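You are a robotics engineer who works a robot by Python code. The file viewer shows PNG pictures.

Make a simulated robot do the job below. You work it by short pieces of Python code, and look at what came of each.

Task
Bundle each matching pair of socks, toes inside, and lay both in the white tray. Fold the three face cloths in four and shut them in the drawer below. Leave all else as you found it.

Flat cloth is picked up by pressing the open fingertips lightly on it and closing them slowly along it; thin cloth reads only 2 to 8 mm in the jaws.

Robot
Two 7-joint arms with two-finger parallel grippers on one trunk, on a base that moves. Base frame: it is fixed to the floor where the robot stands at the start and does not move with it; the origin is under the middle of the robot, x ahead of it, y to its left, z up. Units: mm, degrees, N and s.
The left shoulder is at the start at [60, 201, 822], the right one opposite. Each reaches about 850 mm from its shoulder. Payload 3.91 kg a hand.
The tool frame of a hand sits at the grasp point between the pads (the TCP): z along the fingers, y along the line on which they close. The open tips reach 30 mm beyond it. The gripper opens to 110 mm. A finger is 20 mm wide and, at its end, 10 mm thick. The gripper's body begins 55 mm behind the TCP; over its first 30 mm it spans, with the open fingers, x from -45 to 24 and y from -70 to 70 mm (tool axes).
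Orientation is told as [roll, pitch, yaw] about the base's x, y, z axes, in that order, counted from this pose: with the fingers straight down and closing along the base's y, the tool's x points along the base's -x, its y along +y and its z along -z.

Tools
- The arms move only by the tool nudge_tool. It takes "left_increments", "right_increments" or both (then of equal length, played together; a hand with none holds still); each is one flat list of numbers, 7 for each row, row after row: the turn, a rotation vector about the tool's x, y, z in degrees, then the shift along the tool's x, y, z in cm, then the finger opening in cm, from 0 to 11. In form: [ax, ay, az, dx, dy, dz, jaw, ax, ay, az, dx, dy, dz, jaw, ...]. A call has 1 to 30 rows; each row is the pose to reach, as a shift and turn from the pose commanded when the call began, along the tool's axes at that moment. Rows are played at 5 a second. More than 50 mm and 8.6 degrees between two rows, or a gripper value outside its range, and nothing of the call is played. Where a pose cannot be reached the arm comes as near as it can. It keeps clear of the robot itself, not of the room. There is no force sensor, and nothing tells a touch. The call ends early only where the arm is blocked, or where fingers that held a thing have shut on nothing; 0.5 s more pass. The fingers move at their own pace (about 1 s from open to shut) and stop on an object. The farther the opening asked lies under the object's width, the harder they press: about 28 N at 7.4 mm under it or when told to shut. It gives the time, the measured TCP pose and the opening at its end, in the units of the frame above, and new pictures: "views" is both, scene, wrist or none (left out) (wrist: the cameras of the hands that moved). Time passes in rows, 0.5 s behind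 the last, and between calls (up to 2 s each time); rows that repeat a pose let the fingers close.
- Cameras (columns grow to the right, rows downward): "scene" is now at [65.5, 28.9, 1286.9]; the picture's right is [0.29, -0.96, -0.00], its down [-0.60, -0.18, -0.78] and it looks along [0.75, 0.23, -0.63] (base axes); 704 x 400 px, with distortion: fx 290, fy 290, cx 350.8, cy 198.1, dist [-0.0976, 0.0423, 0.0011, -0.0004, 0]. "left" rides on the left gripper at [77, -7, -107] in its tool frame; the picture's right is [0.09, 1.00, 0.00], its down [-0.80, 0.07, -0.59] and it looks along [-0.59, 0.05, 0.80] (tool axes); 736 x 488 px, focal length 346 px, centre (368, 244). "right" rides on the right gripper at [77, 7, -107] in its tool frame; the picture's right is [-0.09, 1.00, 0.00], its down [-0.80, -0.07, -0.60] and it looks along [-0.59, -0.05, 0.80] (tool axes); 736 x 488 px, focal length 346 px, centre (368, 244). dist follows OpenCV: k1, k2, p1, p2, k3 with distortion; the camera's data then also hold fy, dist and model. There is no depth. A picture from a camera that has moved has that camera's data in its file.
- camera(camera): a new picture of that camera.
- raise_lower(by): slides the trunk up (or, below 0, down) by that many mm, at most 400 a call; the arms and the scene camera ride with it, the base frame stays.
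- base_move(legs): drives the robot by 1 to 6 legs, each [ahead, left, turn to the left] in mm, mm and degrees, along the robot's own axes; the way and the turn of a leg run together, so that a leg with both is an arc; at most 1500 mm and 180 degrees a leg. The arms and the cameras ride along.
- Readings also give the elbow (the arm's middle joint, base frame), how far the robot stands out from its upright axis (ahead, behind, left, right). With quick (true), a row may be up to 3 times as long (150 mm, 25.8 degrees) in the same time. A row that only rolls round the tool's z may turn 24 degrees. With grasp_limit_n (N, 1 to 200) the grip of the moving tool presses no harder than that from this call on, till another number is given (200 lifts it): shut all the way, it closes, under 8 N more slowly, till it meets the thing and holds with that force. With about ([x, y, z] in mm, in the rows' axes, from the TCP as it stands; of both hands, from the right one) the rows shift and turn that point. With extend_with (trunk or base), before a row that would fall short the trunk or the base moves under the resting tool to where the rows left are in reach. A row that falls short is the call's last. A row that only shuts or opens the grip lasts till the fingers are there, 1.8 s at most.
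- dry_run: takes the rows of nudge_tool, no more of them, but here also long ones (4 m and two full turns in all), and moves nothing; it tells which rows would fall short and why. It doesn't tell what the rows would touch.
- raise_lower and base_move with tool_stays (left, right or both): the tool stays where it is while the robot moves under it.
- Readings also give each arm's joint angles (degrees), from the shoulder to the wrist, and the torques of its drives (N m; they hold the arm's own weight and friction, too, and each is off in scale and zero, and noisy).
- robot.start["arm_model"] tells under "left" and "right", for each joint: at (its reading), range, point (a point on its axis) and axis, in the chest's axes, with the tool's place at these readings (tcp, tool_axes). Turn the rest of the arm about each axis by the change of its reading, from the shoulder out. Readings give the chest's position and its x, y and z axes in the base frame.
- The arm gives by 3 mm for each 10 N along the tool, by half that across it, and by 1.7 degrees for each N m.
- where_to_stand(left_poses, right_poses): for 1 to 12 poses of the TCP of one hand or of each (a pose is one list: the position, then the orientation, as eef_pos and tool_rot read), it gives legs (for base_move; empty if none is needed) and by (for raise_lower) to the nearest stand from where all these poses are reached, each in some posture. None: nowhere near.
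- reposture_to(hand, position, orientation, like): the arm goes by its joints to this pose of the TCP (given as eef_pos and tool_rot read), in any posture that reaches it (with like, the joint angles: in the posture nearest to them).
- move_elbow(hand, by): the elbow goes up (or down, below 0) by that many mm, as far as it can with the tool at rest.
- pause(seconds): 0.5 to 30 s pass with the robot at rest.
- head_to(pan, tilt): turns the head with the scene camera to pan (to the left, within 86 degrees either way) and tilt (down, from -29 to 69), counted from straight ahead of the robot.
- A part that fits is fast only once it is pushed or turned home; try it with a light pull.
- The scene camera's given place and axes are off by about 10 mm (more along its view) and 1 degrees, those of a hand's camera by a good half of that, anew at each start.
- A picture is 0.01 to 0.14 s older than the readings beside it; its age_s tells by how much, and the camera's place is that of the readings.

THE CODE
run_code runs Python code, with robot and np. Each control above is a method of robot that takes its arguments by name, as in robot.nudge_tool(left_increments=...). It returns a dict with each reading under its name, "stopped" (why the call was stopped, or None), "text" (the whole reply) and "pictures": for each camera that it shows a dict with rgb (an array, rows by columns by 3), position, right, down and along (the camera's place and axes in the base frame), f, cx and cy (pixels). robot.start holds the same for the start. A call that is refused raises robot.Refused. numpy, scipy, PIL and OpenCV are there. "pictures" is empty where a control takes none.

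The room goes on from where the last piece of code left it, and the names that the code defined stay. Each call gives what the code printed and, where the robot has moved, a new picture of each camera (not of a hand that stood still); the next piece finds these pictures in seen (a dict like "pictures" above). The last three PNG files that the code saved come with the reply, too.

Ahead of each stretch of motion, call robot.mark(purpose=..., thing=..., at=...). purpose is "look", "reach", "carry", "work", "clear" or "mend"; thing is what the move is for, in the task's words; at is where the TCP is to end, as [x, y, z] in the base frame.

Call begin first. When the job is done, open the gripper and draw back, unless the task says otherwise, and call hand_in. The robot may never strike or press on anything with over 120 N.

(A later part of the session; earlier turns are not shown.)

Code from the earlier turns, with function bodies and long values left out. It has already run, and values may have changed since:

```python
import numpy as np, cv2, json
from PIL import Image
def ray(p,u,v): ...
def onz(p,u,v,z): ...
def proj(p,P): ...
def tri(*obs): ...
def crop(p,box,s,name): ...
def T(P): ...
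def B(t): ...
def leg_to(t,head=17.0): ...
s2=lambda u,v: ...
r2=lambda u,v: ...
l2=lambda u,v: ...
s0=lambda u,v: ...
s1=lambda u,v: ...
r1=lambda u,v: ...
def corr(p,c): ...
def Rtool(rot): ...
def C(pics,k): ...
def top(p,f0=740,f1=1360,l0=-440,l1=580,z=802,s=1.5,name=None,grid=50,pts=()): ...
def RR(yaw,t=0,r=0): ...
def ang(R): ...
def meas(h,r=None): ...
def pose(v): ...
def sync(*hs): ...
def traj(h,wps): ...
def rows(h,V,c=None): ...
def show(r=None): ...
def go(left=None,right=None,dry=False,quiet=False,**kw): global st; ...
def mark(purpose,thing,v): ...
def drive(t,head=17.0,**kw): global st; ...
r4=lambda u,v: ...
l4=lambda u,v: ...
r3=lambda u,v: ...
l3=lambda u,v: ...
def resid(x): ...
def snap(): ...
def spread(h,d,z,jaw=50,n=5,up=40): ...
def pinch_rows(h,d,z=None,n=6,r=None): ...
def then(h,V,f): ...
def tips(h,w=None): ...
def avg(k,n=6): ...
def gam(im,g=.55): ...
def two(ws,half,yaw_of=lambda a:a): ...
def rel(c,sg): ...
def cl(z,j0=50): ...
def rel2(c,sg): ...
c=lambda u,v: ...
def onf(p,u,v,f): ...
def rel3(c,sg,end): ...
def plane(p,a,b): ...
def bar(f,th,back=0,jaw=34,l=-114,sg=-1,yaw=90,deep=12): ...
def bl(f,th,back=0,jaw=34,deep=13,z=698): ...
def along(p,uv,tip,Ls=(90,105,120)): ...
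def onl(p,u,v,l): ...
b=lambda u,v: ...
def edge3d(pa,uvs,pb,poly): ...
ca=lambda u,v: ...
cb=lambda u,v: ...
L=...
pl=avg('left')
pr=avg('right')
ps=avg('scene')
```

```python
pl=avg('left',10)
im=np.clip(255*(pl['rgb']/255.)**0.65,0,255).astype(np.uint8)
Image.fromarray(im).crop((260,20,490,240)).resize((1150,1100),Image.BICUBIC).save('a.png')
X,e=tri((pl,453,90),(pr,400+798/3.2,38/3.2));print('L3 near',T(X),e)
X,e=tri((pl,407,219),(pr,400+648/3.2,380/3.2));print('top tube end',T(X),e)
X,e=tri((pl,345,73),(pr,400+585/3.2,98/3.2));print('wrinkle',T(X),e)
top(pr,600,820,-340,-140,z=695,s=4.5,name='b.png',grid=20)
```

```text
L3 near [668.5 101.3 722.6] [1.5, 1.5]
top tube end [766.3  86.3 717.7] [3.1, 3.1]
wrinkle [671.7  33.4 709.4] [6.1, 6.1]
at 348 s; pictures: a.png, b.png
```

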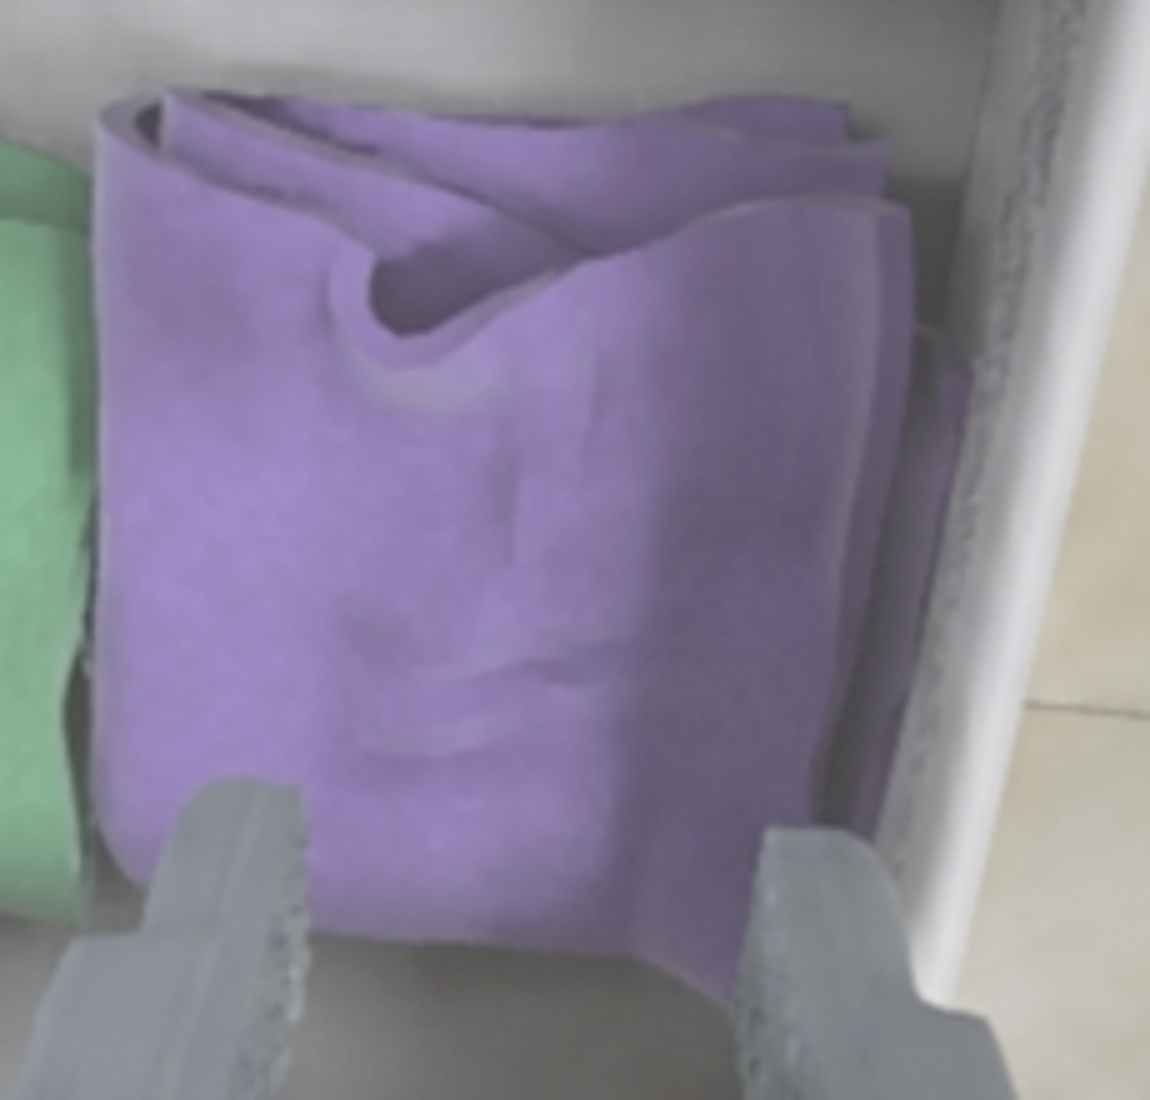

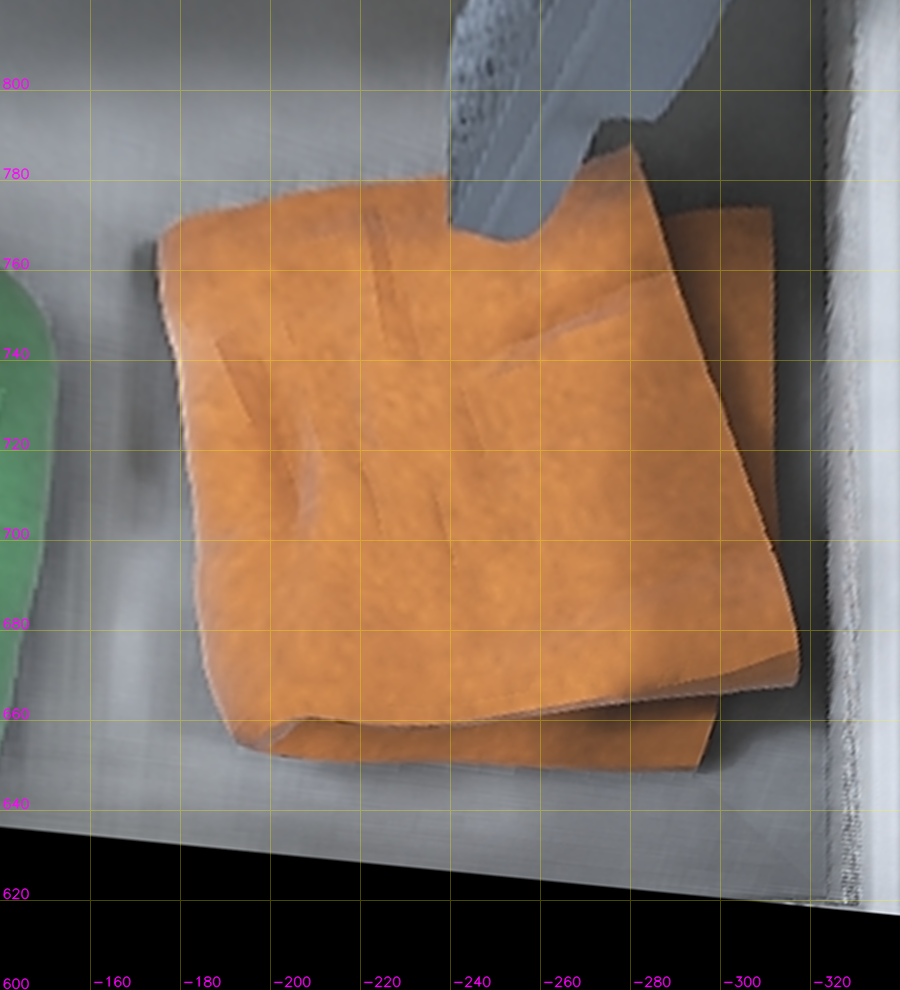

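```python
mark('work','purple face cloth',[704,-6,690])
L=[(4,[704,12,745,0,0,0,108]),(3,[704,10,700,0,0,0,108]),(2,[704,10,690.5,0,0,0,108]),(4,[704,-6,690.5,0,0,0,108])]
go(left=L,quiet=True);show()
mark('clear','purple face cloth',[690,-10,810])
go(left=[(2,[704,-6,715,0,0,0,108]),(4,[690,-10,810,0,0,0,80])])
pl=avg('left');pr=avg('right');ps=avg('scene')
crop(pr,(380,0,736,260),3,'b.png');crop(ps,(280,170,490,280),5,'c.png')
top(pl,600,820,-200,130,z=697,s=3.4,name='a.png',grid=20)
```

```text
t 351.4 stopped None chest z 1021.1
  left [704.5  -5.6 693.    0.2  -0.2   0.3 107.6] err [0.5 0.4 2.5] q [-19, 65, 1, 95, -38, 34, 55] tq [-4.53, -11.67, 2.61, -2.39, 0.37, -0.75]
  right [ 704.5 -250.3  850.3    0.1   -0.1   24.    45.5] err [-0.5 -0.3  0.3] q [28, 31, 18, 102, -7, 49, -7] tq [-3.3, -13.99, 1.77, -5.77, 0.41, -0.02]
t 353.6 stopped None chest z 1020.9
  left [690.3  -9.7 809.8   0.1  -0.2   0.2  79.7] err [ 0.3  0.3 -0.2] q [-21, 49, 7, 100, -33, 46, 53] tq [-3.84, -14.47, 2.66, -4.26, 0.19, 0.0]
  right [ 704.6 -250.5  850.4    0.    -0.1   24.    45.5] err [-0.4 -0.5  0.4] q [28, 31, 18, 102, -7, 49, -7] tq [-3.36, -13.37, 2.18, -5.41, 0.42, 0.01]
at 354 s; pictures: scene, left, b.png, c.png, a.png
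```

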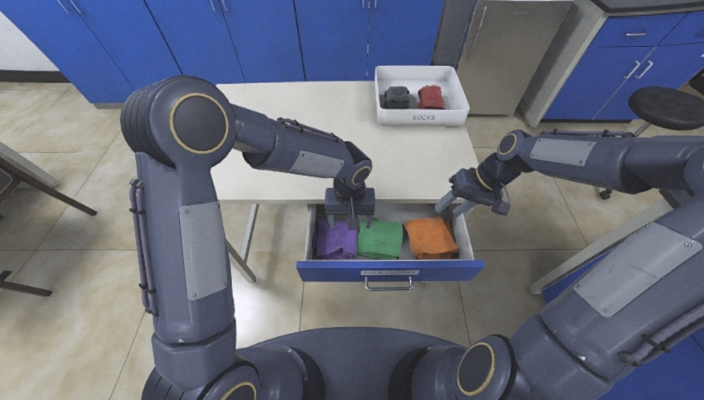

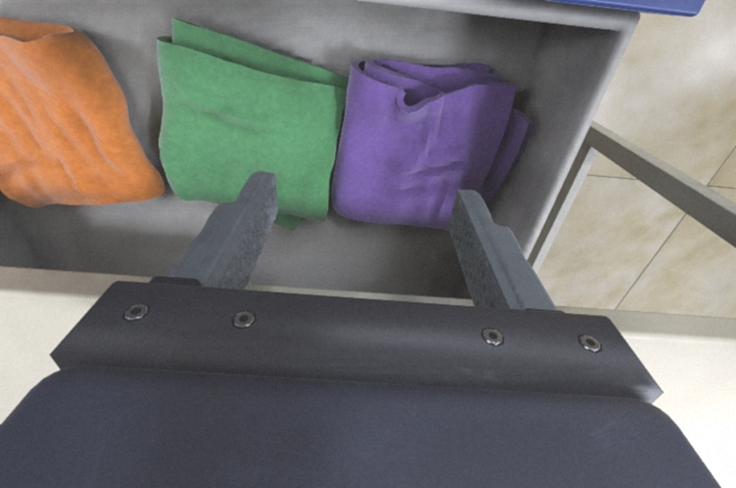

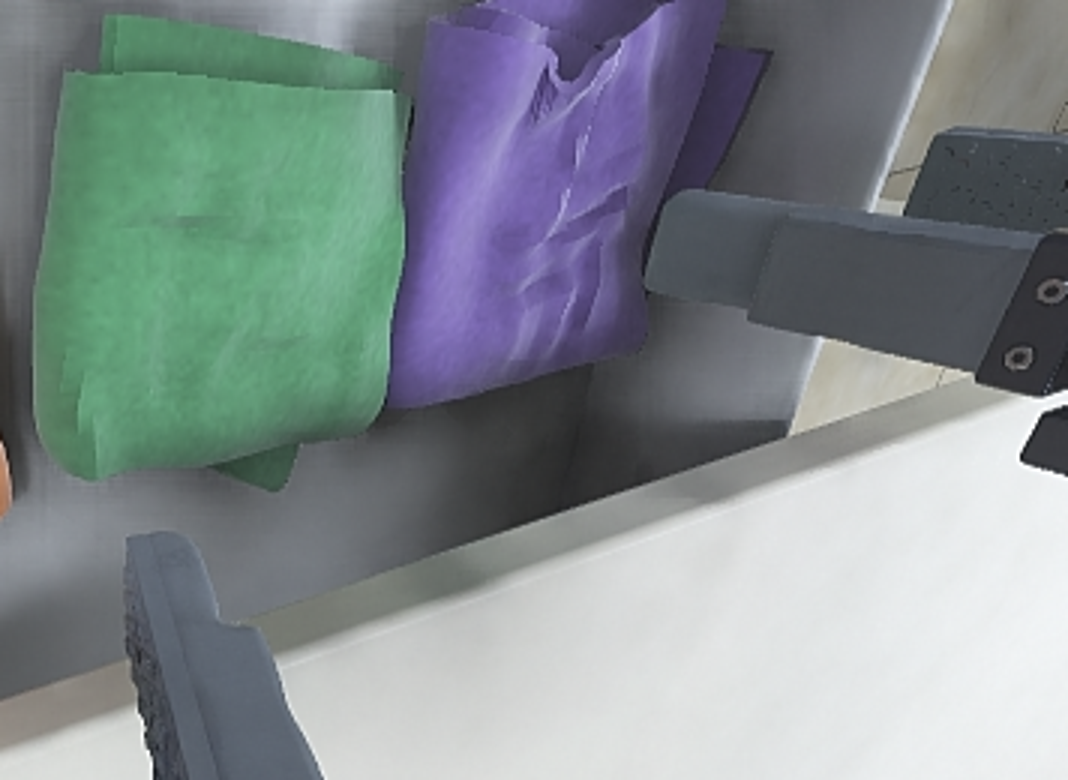

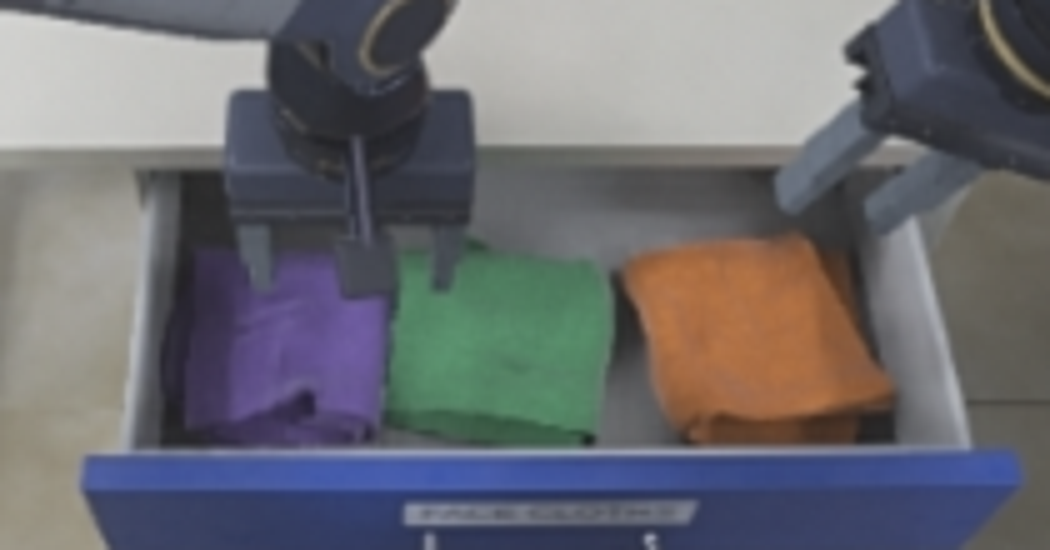

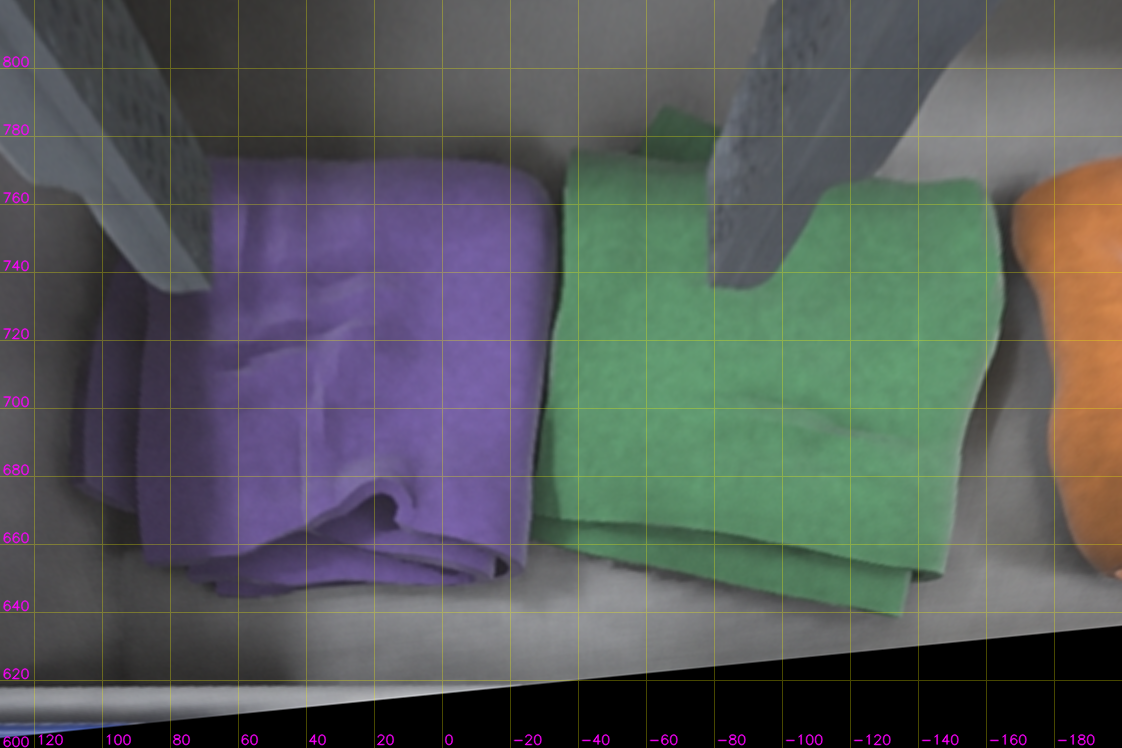

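```python
im=np.clip(255*(pl['rgb']/255.)**0.65,0,255).astype(np.uint8)
Image.fromarray(im).crop((320,40,550,250)).resize((1150,1050),Image.BICUBIC).save('a.png')
X,e=tri((pl,531,118),(pr,380+772/3,50/3));print('L3 near',T(X),e)
print('L4 near',[T(onz(pl,516,84,z)) for z in (700,710,720)])
print('L1',T(onz(pl,490,65,681)),'L2',T(onz(pl,499,72,688)))
top(ps,600,820,-200,130,z=710,s=3.4,name='b.png',grid=20)
```

```text
L3 near [671.9  97.2 715.1] [1.7, 1.7]
L4 near [array([653.4,  86. , 700. ]), array([651.9,  81.9, 710. ]), array([650.3,  77.8, 720. ])]
L1 [646.4  71.5 681. ] L2 [649.2  76.6 688. ]
at 354 s; pictures: a.png, b.png
```

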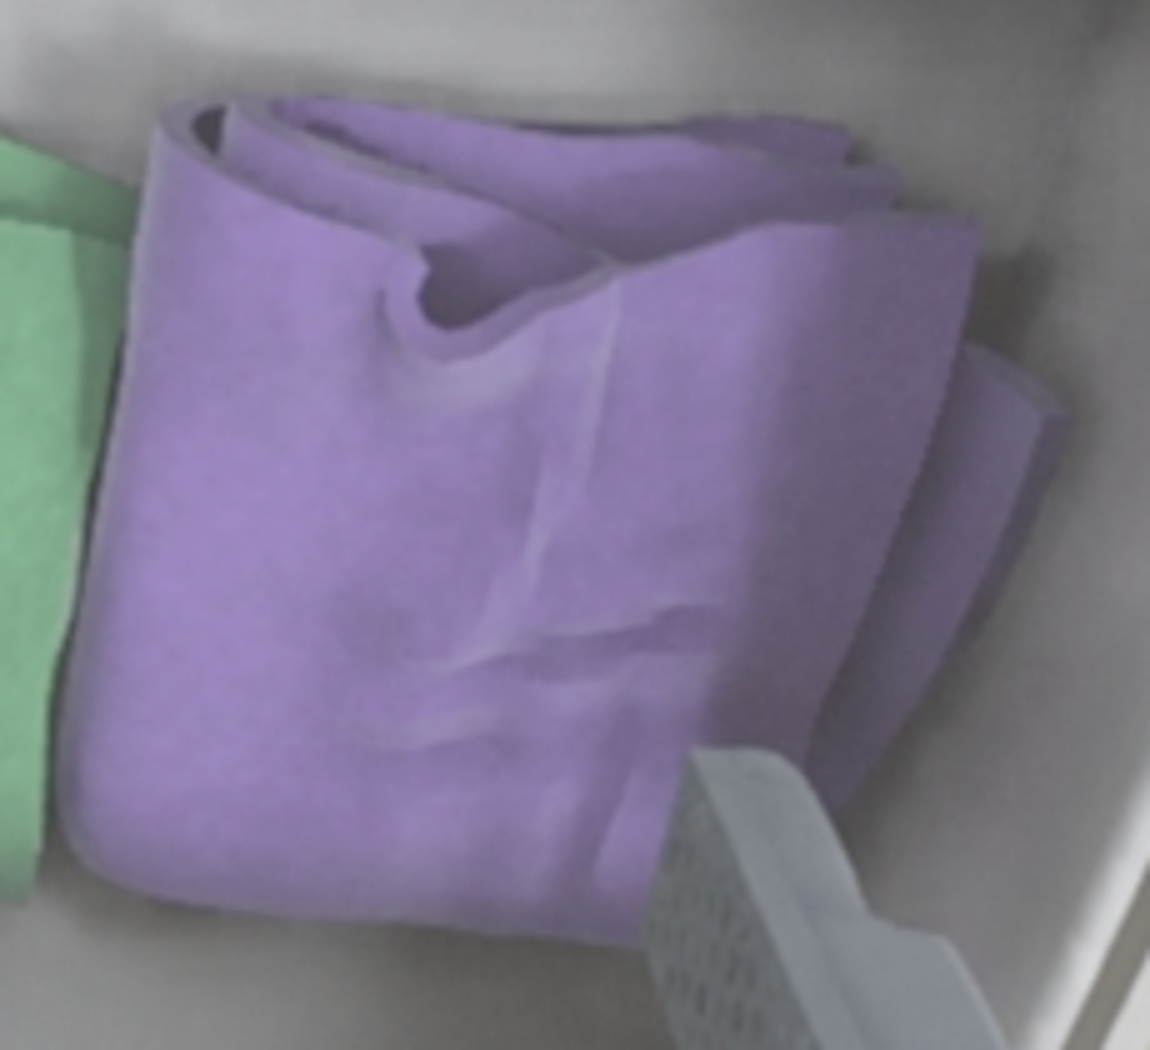

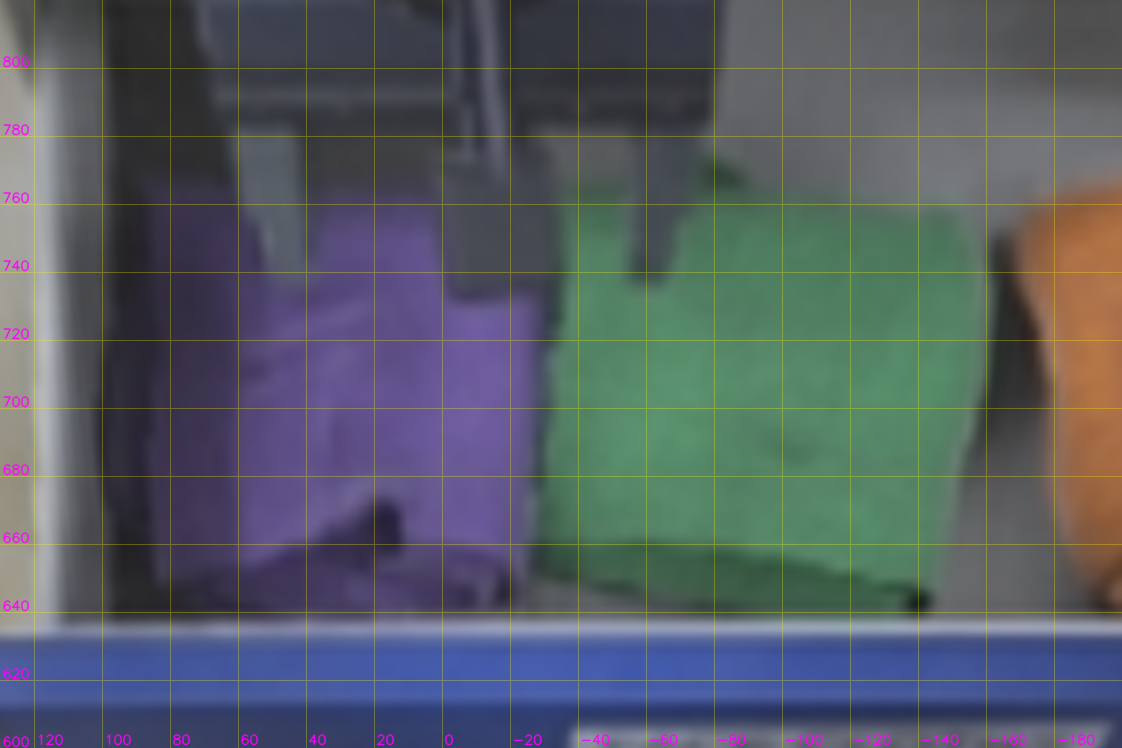

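```python
print(np.round(bl(559,22,45,28),1),np.round(bl(559,22,0,28),1))
mark('reach','drawer',bl(559,22,45,28)[:3])
L=[(5,[620,-55,826,-32,0,6,55]),(6,[548,-105,815,-76,0,16,34]),(3,[536,-114,768,-90,0,22,28]),(3,bl(559,22,45,28))]
Rr=[(17,[660,-400,930,0,0,20,60])]
go(left=L,right=Rr,dry=True)
```

```text
[ 547.  -114.   727.7  -90.     0.    22.    28. ] [ 563.9 -114.   685.9  -90.     0.    22.    28. ]
left 17 rows, max step [23.1  8.6]
right 17 rows, max step [15.4  0.4]
left hand would fall short: row 15, 16, 17 (row 15: the arm would meet the robot's body; short by 17.0 mm and 0.0 degrees; another posture of the arm reaches the last pose; with extend_with the robot looks for a place from which the rows are in reach)
at 354 s; pictures: scene
```

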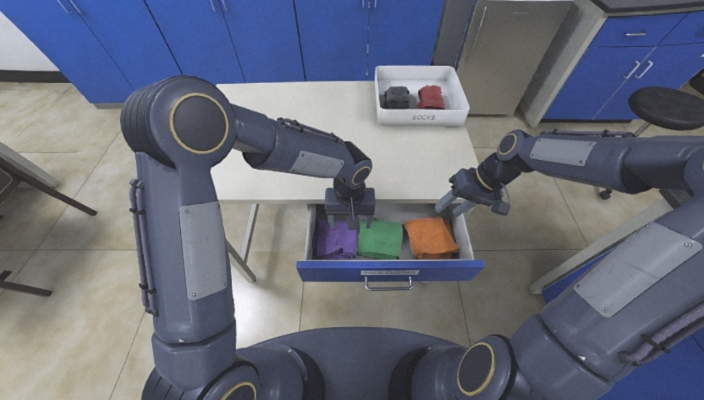

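```python
L=[(5,[630,-50,826,-31,0,5,55]),(6,[562,-100,812,-73,0,13,34]),(4,[546,-114,765,-90,0,18,28]),(3,bl(559,19,45,28))]
Rr=[(18,[660,-400,930,0,0,20,60])]
go(left=L,right=Rr,dry=True)
L2=L+[(3,bl(559,20,0,28)),(3,bl(640,28,0,28)),(4,bl(700,49,0,28)),(2,bl(764,52,0,28))]
r=go(left=L2,dry=True)
```

```text
left 18 rows, max step [20.1  8.3]
right 18 rows, max step [14.5  0.3]
every row is in reach
left 30 rows, max step [37.1  8.3]
every row is in reach
at 354 s; pictures: scene
```

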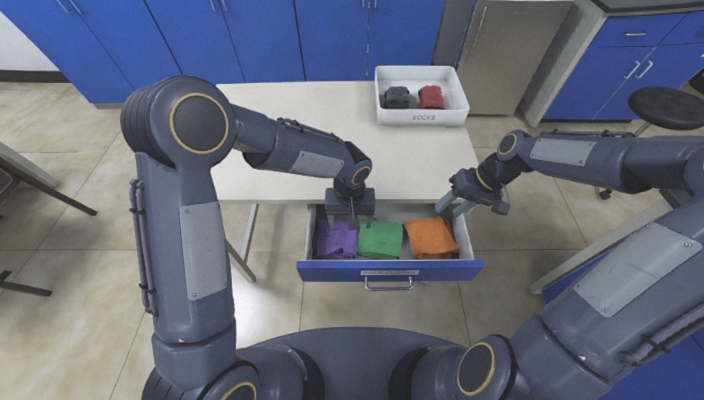

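```python
mark('reach','drawer',bl(559,19,45,28)[:3])
go(left=L,right=Rr)
pl=avg('left',4);pr=avg('right',6)
im=pl['rgb'].copy()
for l in (-170,-114,-60):
    u,v=proj(pl,B(np.array([559,l,698.]))[None])[0]; cv2.circle(im,(int(u),int(v)),4,(255,0,0),1)
Image.fromarray(im).resize((1104,732),Image.BICUBIC).save('a.png')
crop(pr,(230,0,736,300),2.2,'b.png')
```

```text
t 357.7 stopped None chest z 1021.7
  left [ 548.7 -113.8  727.5  -90.    -0.3   18.8   27. ] err [ 0.1  0.2 -0.8] q [-50, 65, 8, 117, -86, 35, 47] tq [-2.61, -14.38, 1.36, -1.6, -0.02, 0.24]
  right [ 660.1 -400.3  930.3    0.    -0.2   20.1   58.5] err [ 0.1 -0.3  0.3] q [42, 18, 16, 93, -5, 69, -25] tq [-2.61, -13.11, 1.11, -6.92, 0.34, 0.09]
at 358 s; pictures: scene, right, left, a.png, b.png
```

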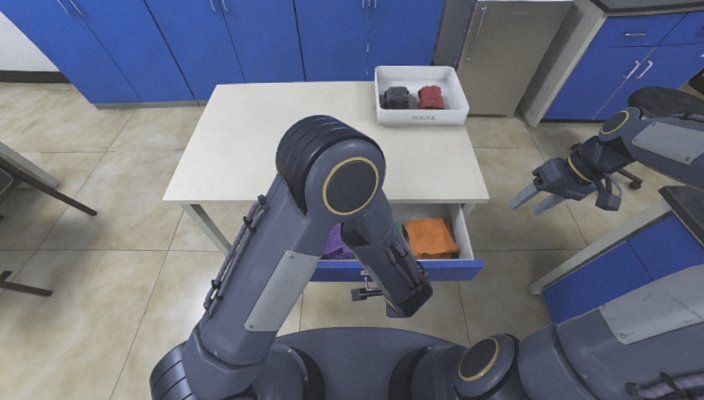

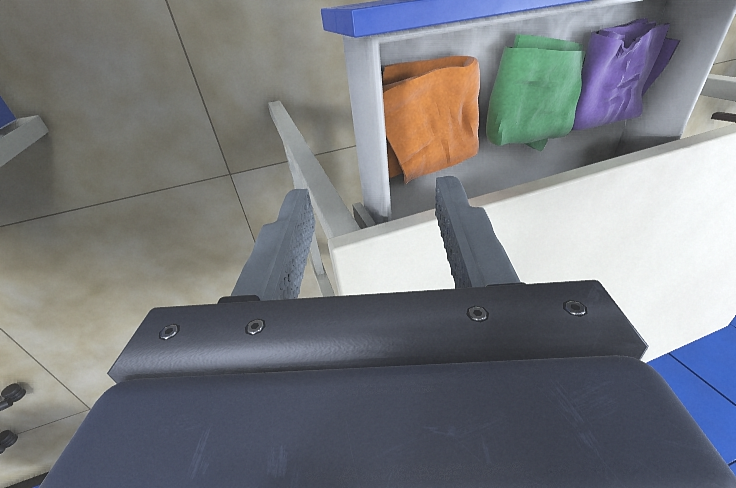

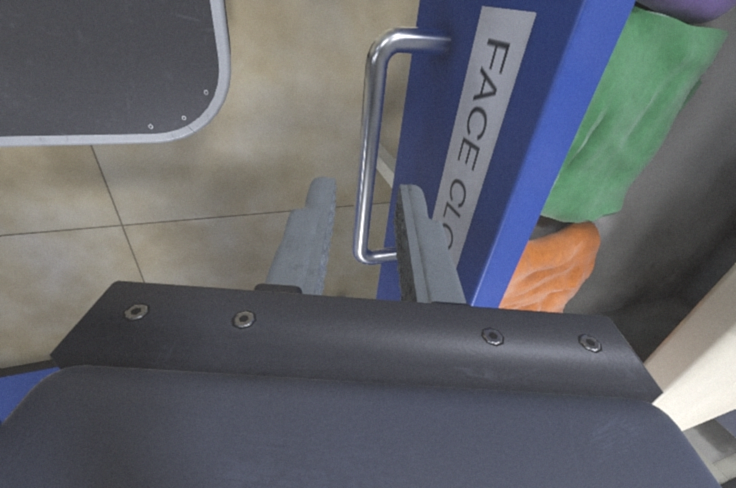

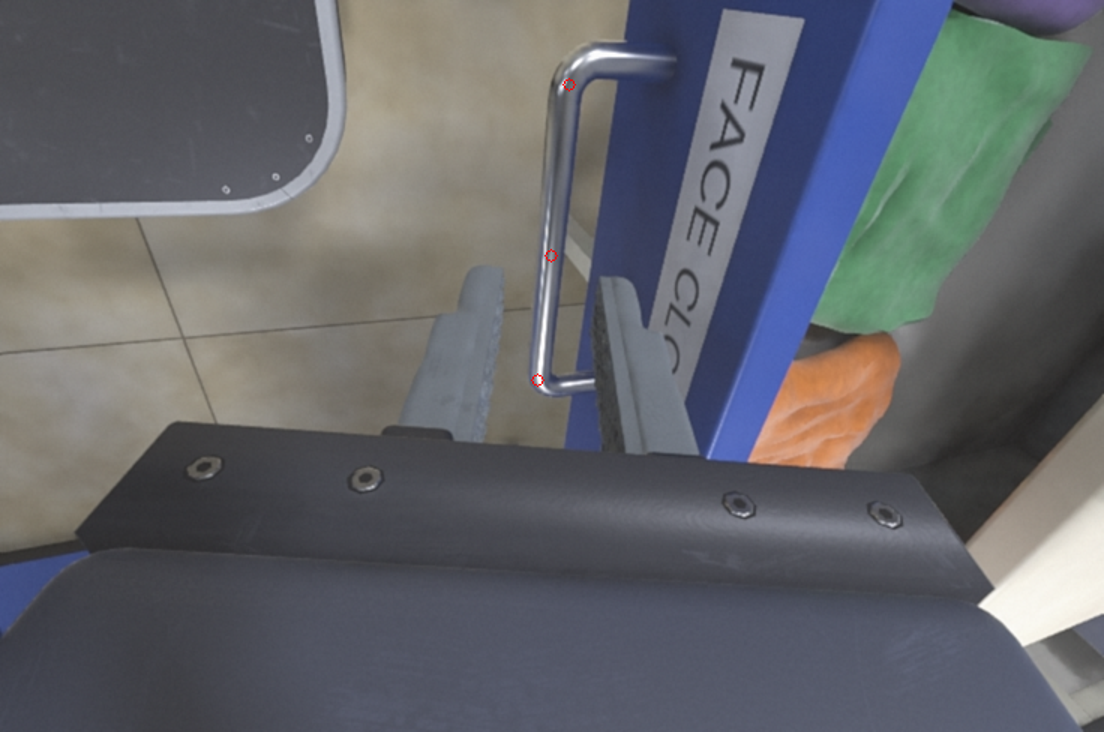

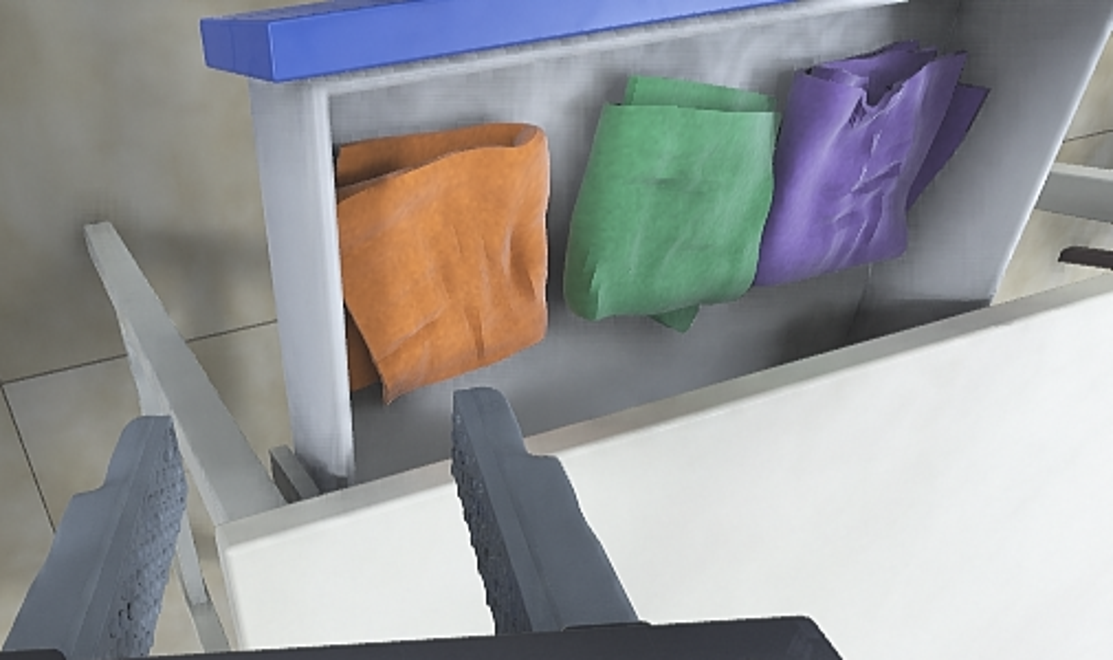

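```python
mark('reach','drawer',bl(559,20)[:3])
go(left=[(4,bl(559,20,0,24)),(1,bl(559,20,0,0))],quiet=True);show()
mark('work','drawer',bl(758,52)[:3])
L=[(3,bl(585,22,0,0)),(4,bl(642,29,0,0)),(5,bl(704,48,0,0)),(4,bl(748,52,0,0)),(4,bl(766,52,0,0))]
go(left=L)
m=meas('left');print('bar at',m[0]-13*np.sin(np.radians(m[5])),m[2]+13*np.cos(np.radians(m[5])))
```

```text
t 359.4 stopped None chest z 1021.6
  left [ 563.7 -113.6  685.4  -89.5   -0.1   19.7    9.8] err [ 0.3  0.4 -0.4] q [-50, 72, 4, 114, -95, 32, 56] tq [-3.15, -14.94, 2.07, -1.59, -0.38, 0.03]
  right [ 660.1 -400.   930.2    0.    -0.2   20.1   58.5] err [ 0.1 -0.   0.2] q [42, 18, 16, 93, -5, 69, -25] tq [-2.46, -13.0, 1.26, -7.06, 0.4, 0.16]
t 363.8 stopped None chest z 1022.3
  left [ 769.3 -113.7  688.9  -89.7    0.1   51.3    9.8] err [-6.9  0.3 -1.1] q [-47, 84, -10, 95, -122, 46, 71] tq [-2.0, -19.56, -3.83, -6.99, -1.16, 2.16]
  right [ 659.6 -400.2  930.4    0.    -0.2   20.1   58.5] err [-0.4 -0.2  0.4] q [42, 19, 16, 93, -5, 69, -25] tq [-2.35, -13.41, 1.51, -7.23, 0.34, 0.1]
bar at 759.2005255274953 697.0709034112565
at 364 s; pictures: scene, left
```

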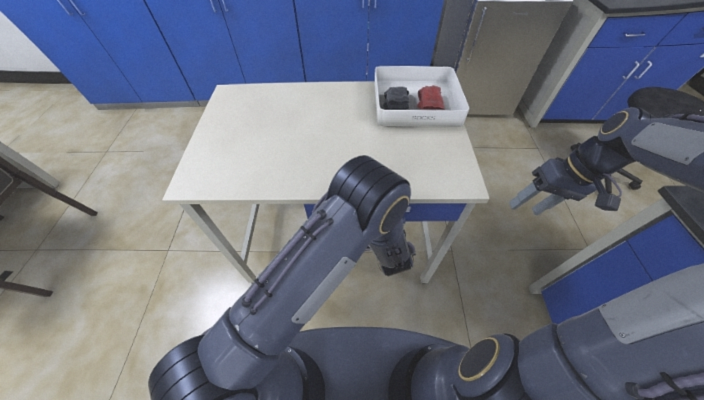

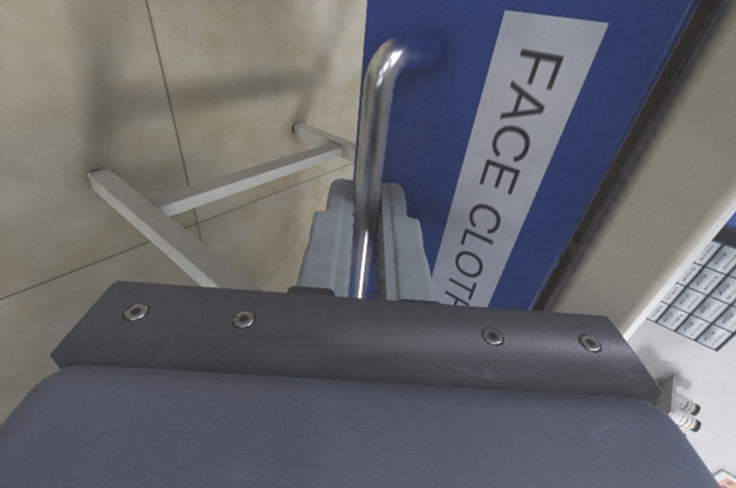

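```python
pl=avg('left',3)
print('bar',[np.round(T(onz(pl,u,v,698)),1) for u,v in ((377,100),(371,160),(362,270))])
mark('work','drawer',bl(758,52)[:3])
go(left=[(2,bl(770,52,0,0))])
pl=avg('left',3)
print('bar',[np.round(T(onz(pl,u,v,698)),1) for u,v in ((377,100),(371,160),(362,270))])
```

```text
bar [array([756.4, -67. , 698. ]), array([756.8, -88.8, 698. ]), array([ 759.7, -145.2,  698. ])]
t 364.4 stopped None chest z 1022.3
  left [ 770.7 -113.6  688.9  -89.7   -0.    51.3    9.8] err [-9.5  0.4 -1.1] q [-46, 84, -10, 95, -122, 45, 71] tq [-0.68, -20.95, -4.78, -8.68, -1.43, 2.38]
  right [ 659.2 -400.1  930.6    0.    -0.2   20.1   58.5] err [-0.8 -0.1  0.6] q [42, 19, 16, 93, -5, 69, -25] tq [-2.19, -13.19, 0.95, -6.73, 0.37, 0.11]
bar [array([757.9, -67. , 698. ]), array([758.4, -88.8, 698. ]), array([ 761.2, -145.3,  698. ])]
at 364 s; pictures: scene
```

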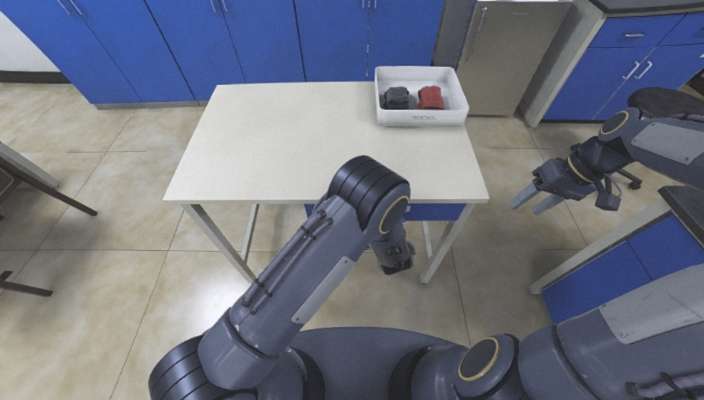

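```python
mark('clear','drawer',[640,40,830])
L=[(1,bl(761,52,0,0)),(1,bl(760,52,0,26)),(3,bl(760,52,48,28)),(4,[680,-70,770,-80,0,38,50]),(5,[640,60,830,-60,0,22,70])]
go(left=L,dry=True)
go(left=L)
ps=avg('scene',8);pr=avg('right',4)
crop(ps,(150,40,520,300),3,'a.png');crop(ps,(365,60,480,130),9,'b.png');crop(pr,(230,0,736,330),2.2,'c.png')
```

```text
left 14 rows, max step [38.5  6.7]
every row is in reach
t 367.7 stopped None chest z 1022.2
  left [639.9  59.6 829.9 -60.2  -0.1  22.1  69.2] err [-0.1 -0.4 -0.1] q [-33, 38, 0, 126, -69, 39, 33] tq [-2.13, -10.09, 0.73, -3.36, -0.09, 0.12]
  right [ 660.1 -400.4  930.1    0.    -0.2   20.1   58.5] err [ 0.1 -0.4  0.1] q [42, 19, 16, 93, -5, 69, -25] tq [-2.3, -13.1, 1.26, -6.62, 0.37, 0.07]
at 368 s; pictures: scene, left, a.png, b.png, c.png
```

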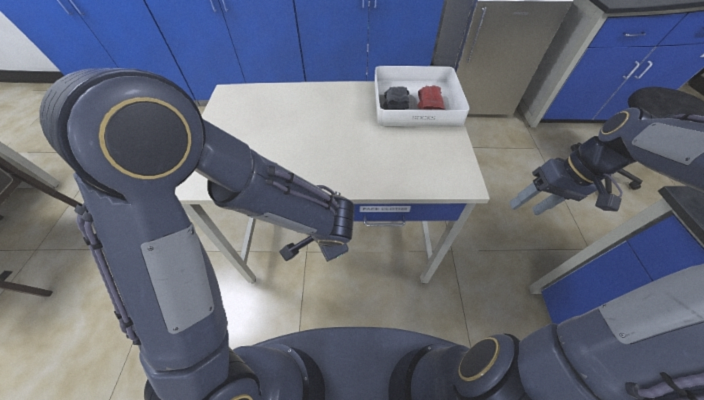

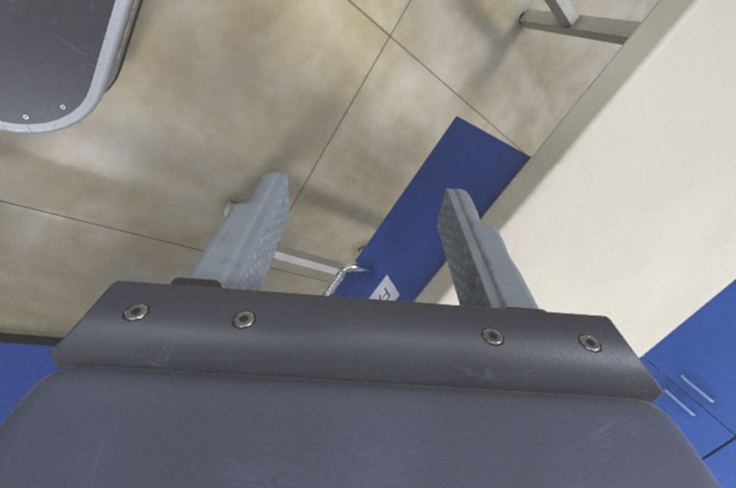

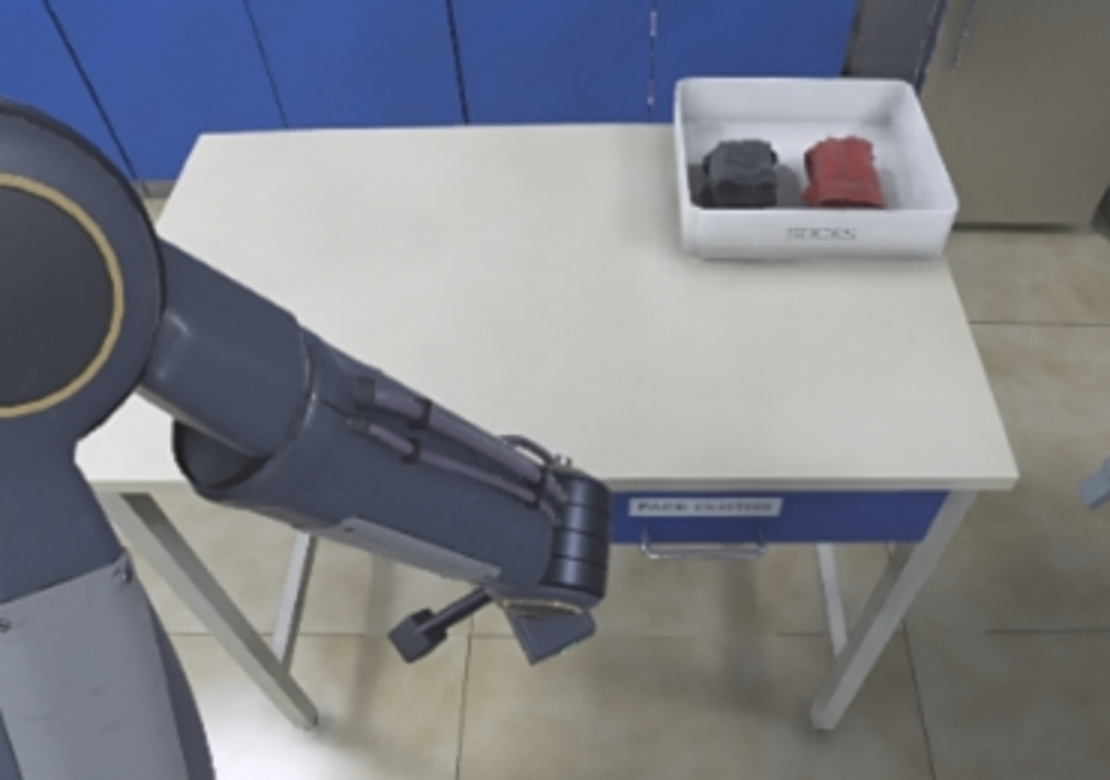

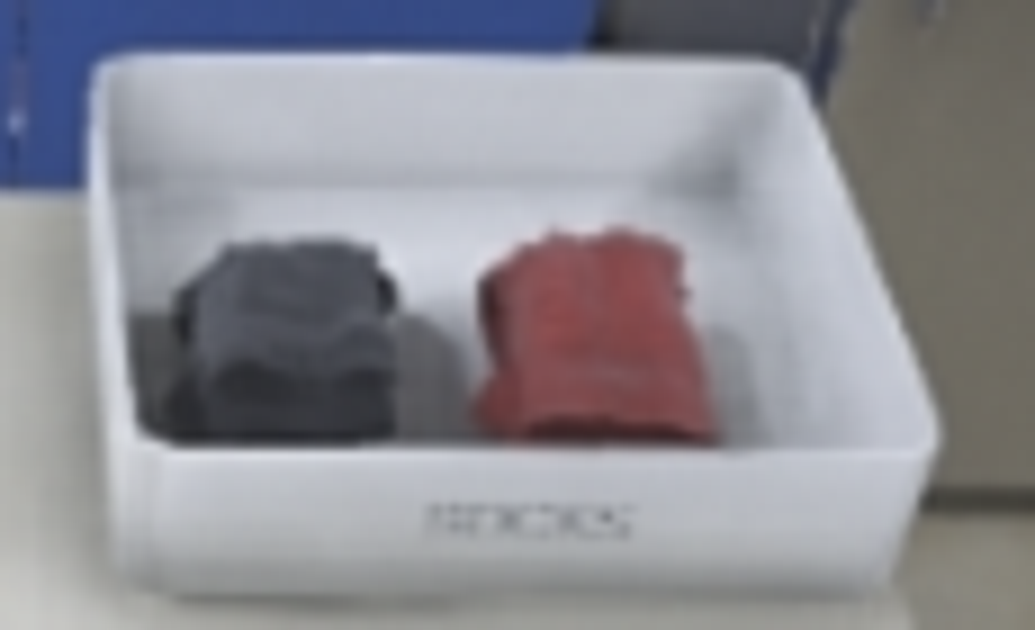

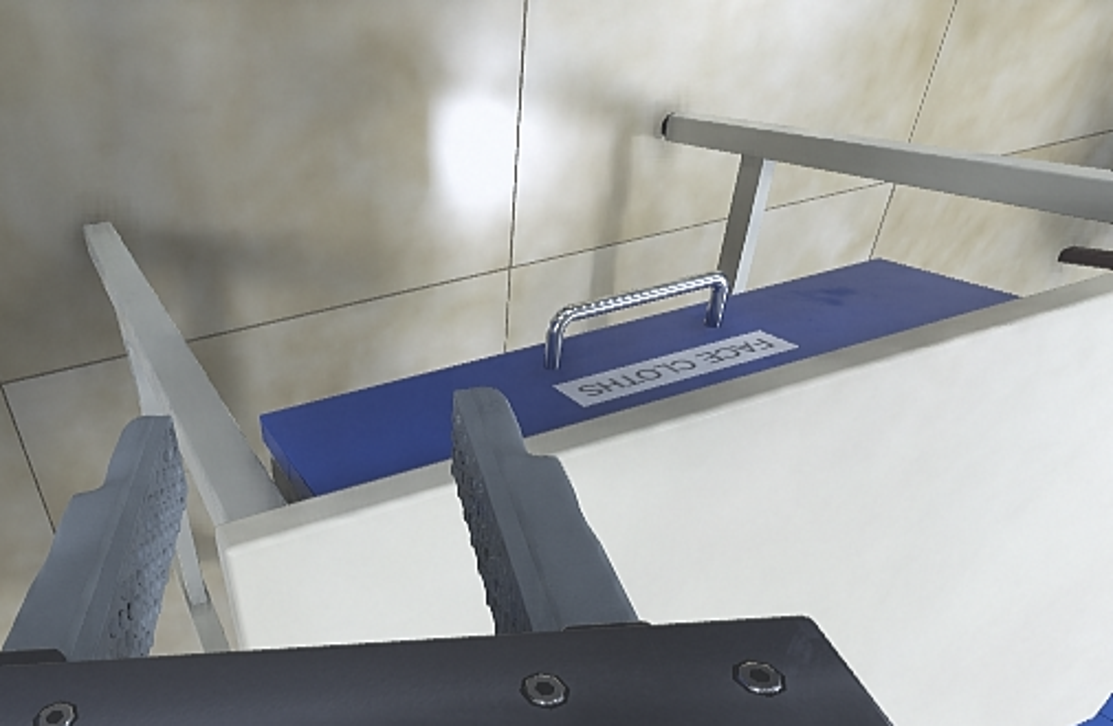

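```python
print(T(onz(pr,230+640/2.2,294/2.2,698)),T(onz(ps,150+705/3,40+554/3,698)))
print(meas('left'),meas('right'))
```

```text
[ 755.6 -113.3  698. ] [ 754.8 -113.8  698. ]
[639.9  59.6 829.9 -60.2  -0.1  22.1  69.2] [ 660.1 -400.4  930.1    0.    -0.2   20.1   58.5]
at 368 s; pictures: none, as the robot has not moved
```

```python
pl=avg('left',4)
X,e=tri((pl,458,116.5),(pr,230+880/2.2,259/2.2));print('panel lower left corner',T(X),e)
z=T(X)[2]
print('lower right',T(onz(pr,230+261/2.2,415/2.2,z)))
print('table edge, right cam',T(onz(pr,230+600/2.2,447/2.2,800)),' left cam',T(onz(pl,600,105,800)))
p0=robot.start['pictures']['scene']; Image.fromarray(p0['rgb']).resize((1408,800),Image.BICUBIC).save('a.png')
crop(pl,(300,80,640,310),3,'b.png')
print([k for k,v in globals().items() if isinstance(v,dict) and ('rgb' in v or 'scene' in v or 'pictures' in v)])
```

```text
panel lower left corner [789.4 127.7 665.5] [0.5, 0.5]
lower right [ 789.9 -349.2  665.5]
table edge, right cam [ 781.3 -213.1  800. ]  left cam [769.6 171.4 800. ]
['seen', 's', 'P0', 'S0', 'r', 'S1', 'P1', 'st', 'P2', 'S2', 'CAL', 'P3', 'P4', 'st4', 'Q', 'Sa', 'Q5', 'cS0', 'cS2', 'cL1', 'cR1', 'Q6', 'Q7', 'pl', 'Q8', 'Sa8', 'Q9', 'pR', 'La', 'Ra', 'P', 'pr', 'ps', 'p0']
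at 368 s; pictures: a.png, b.png
```

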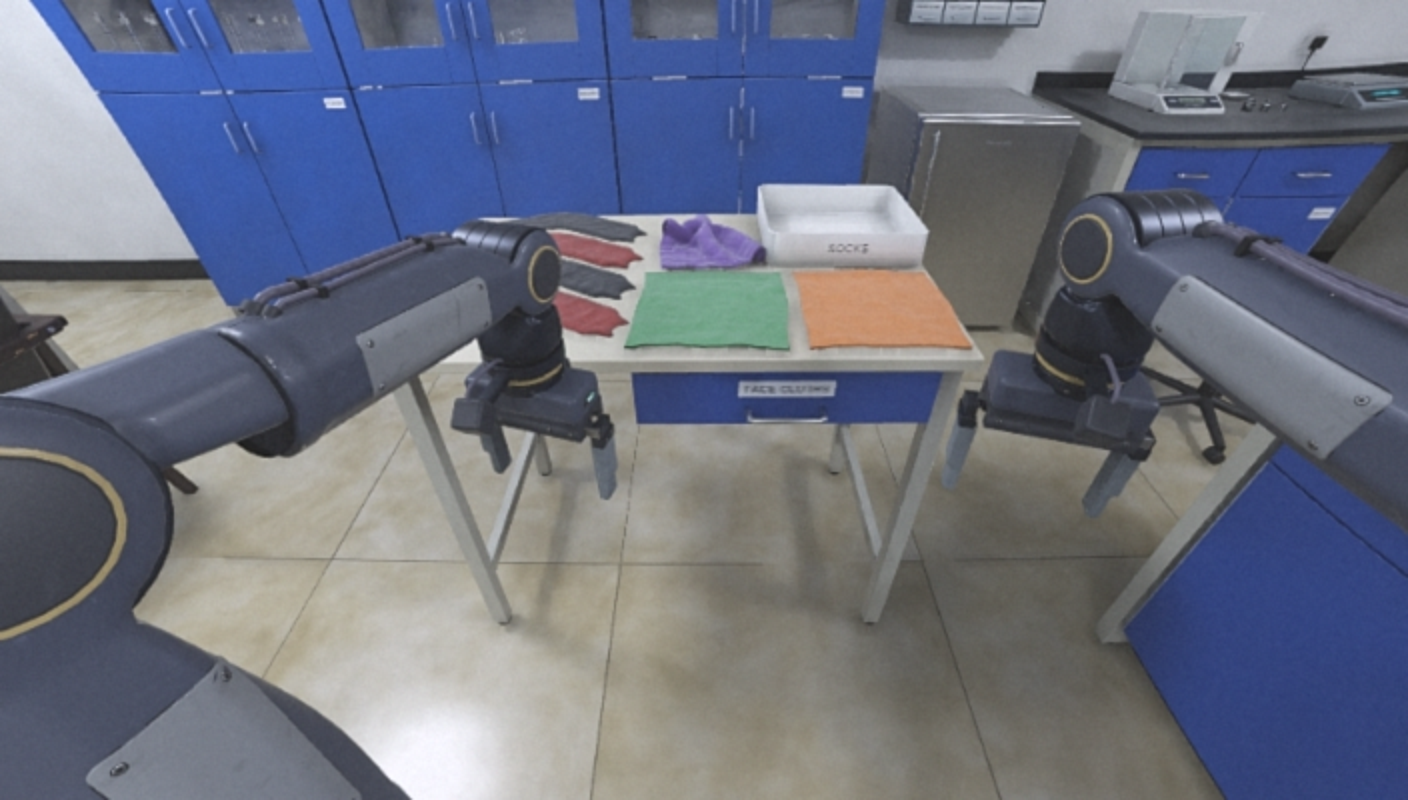

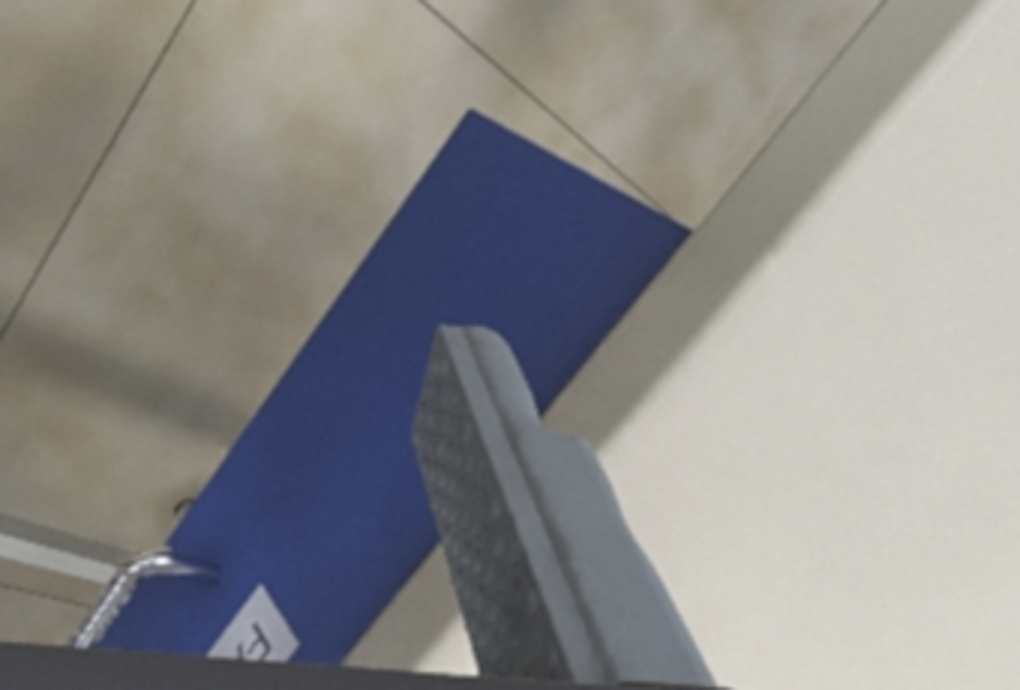

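Request:
hand_in()

```text
Handed in.
```

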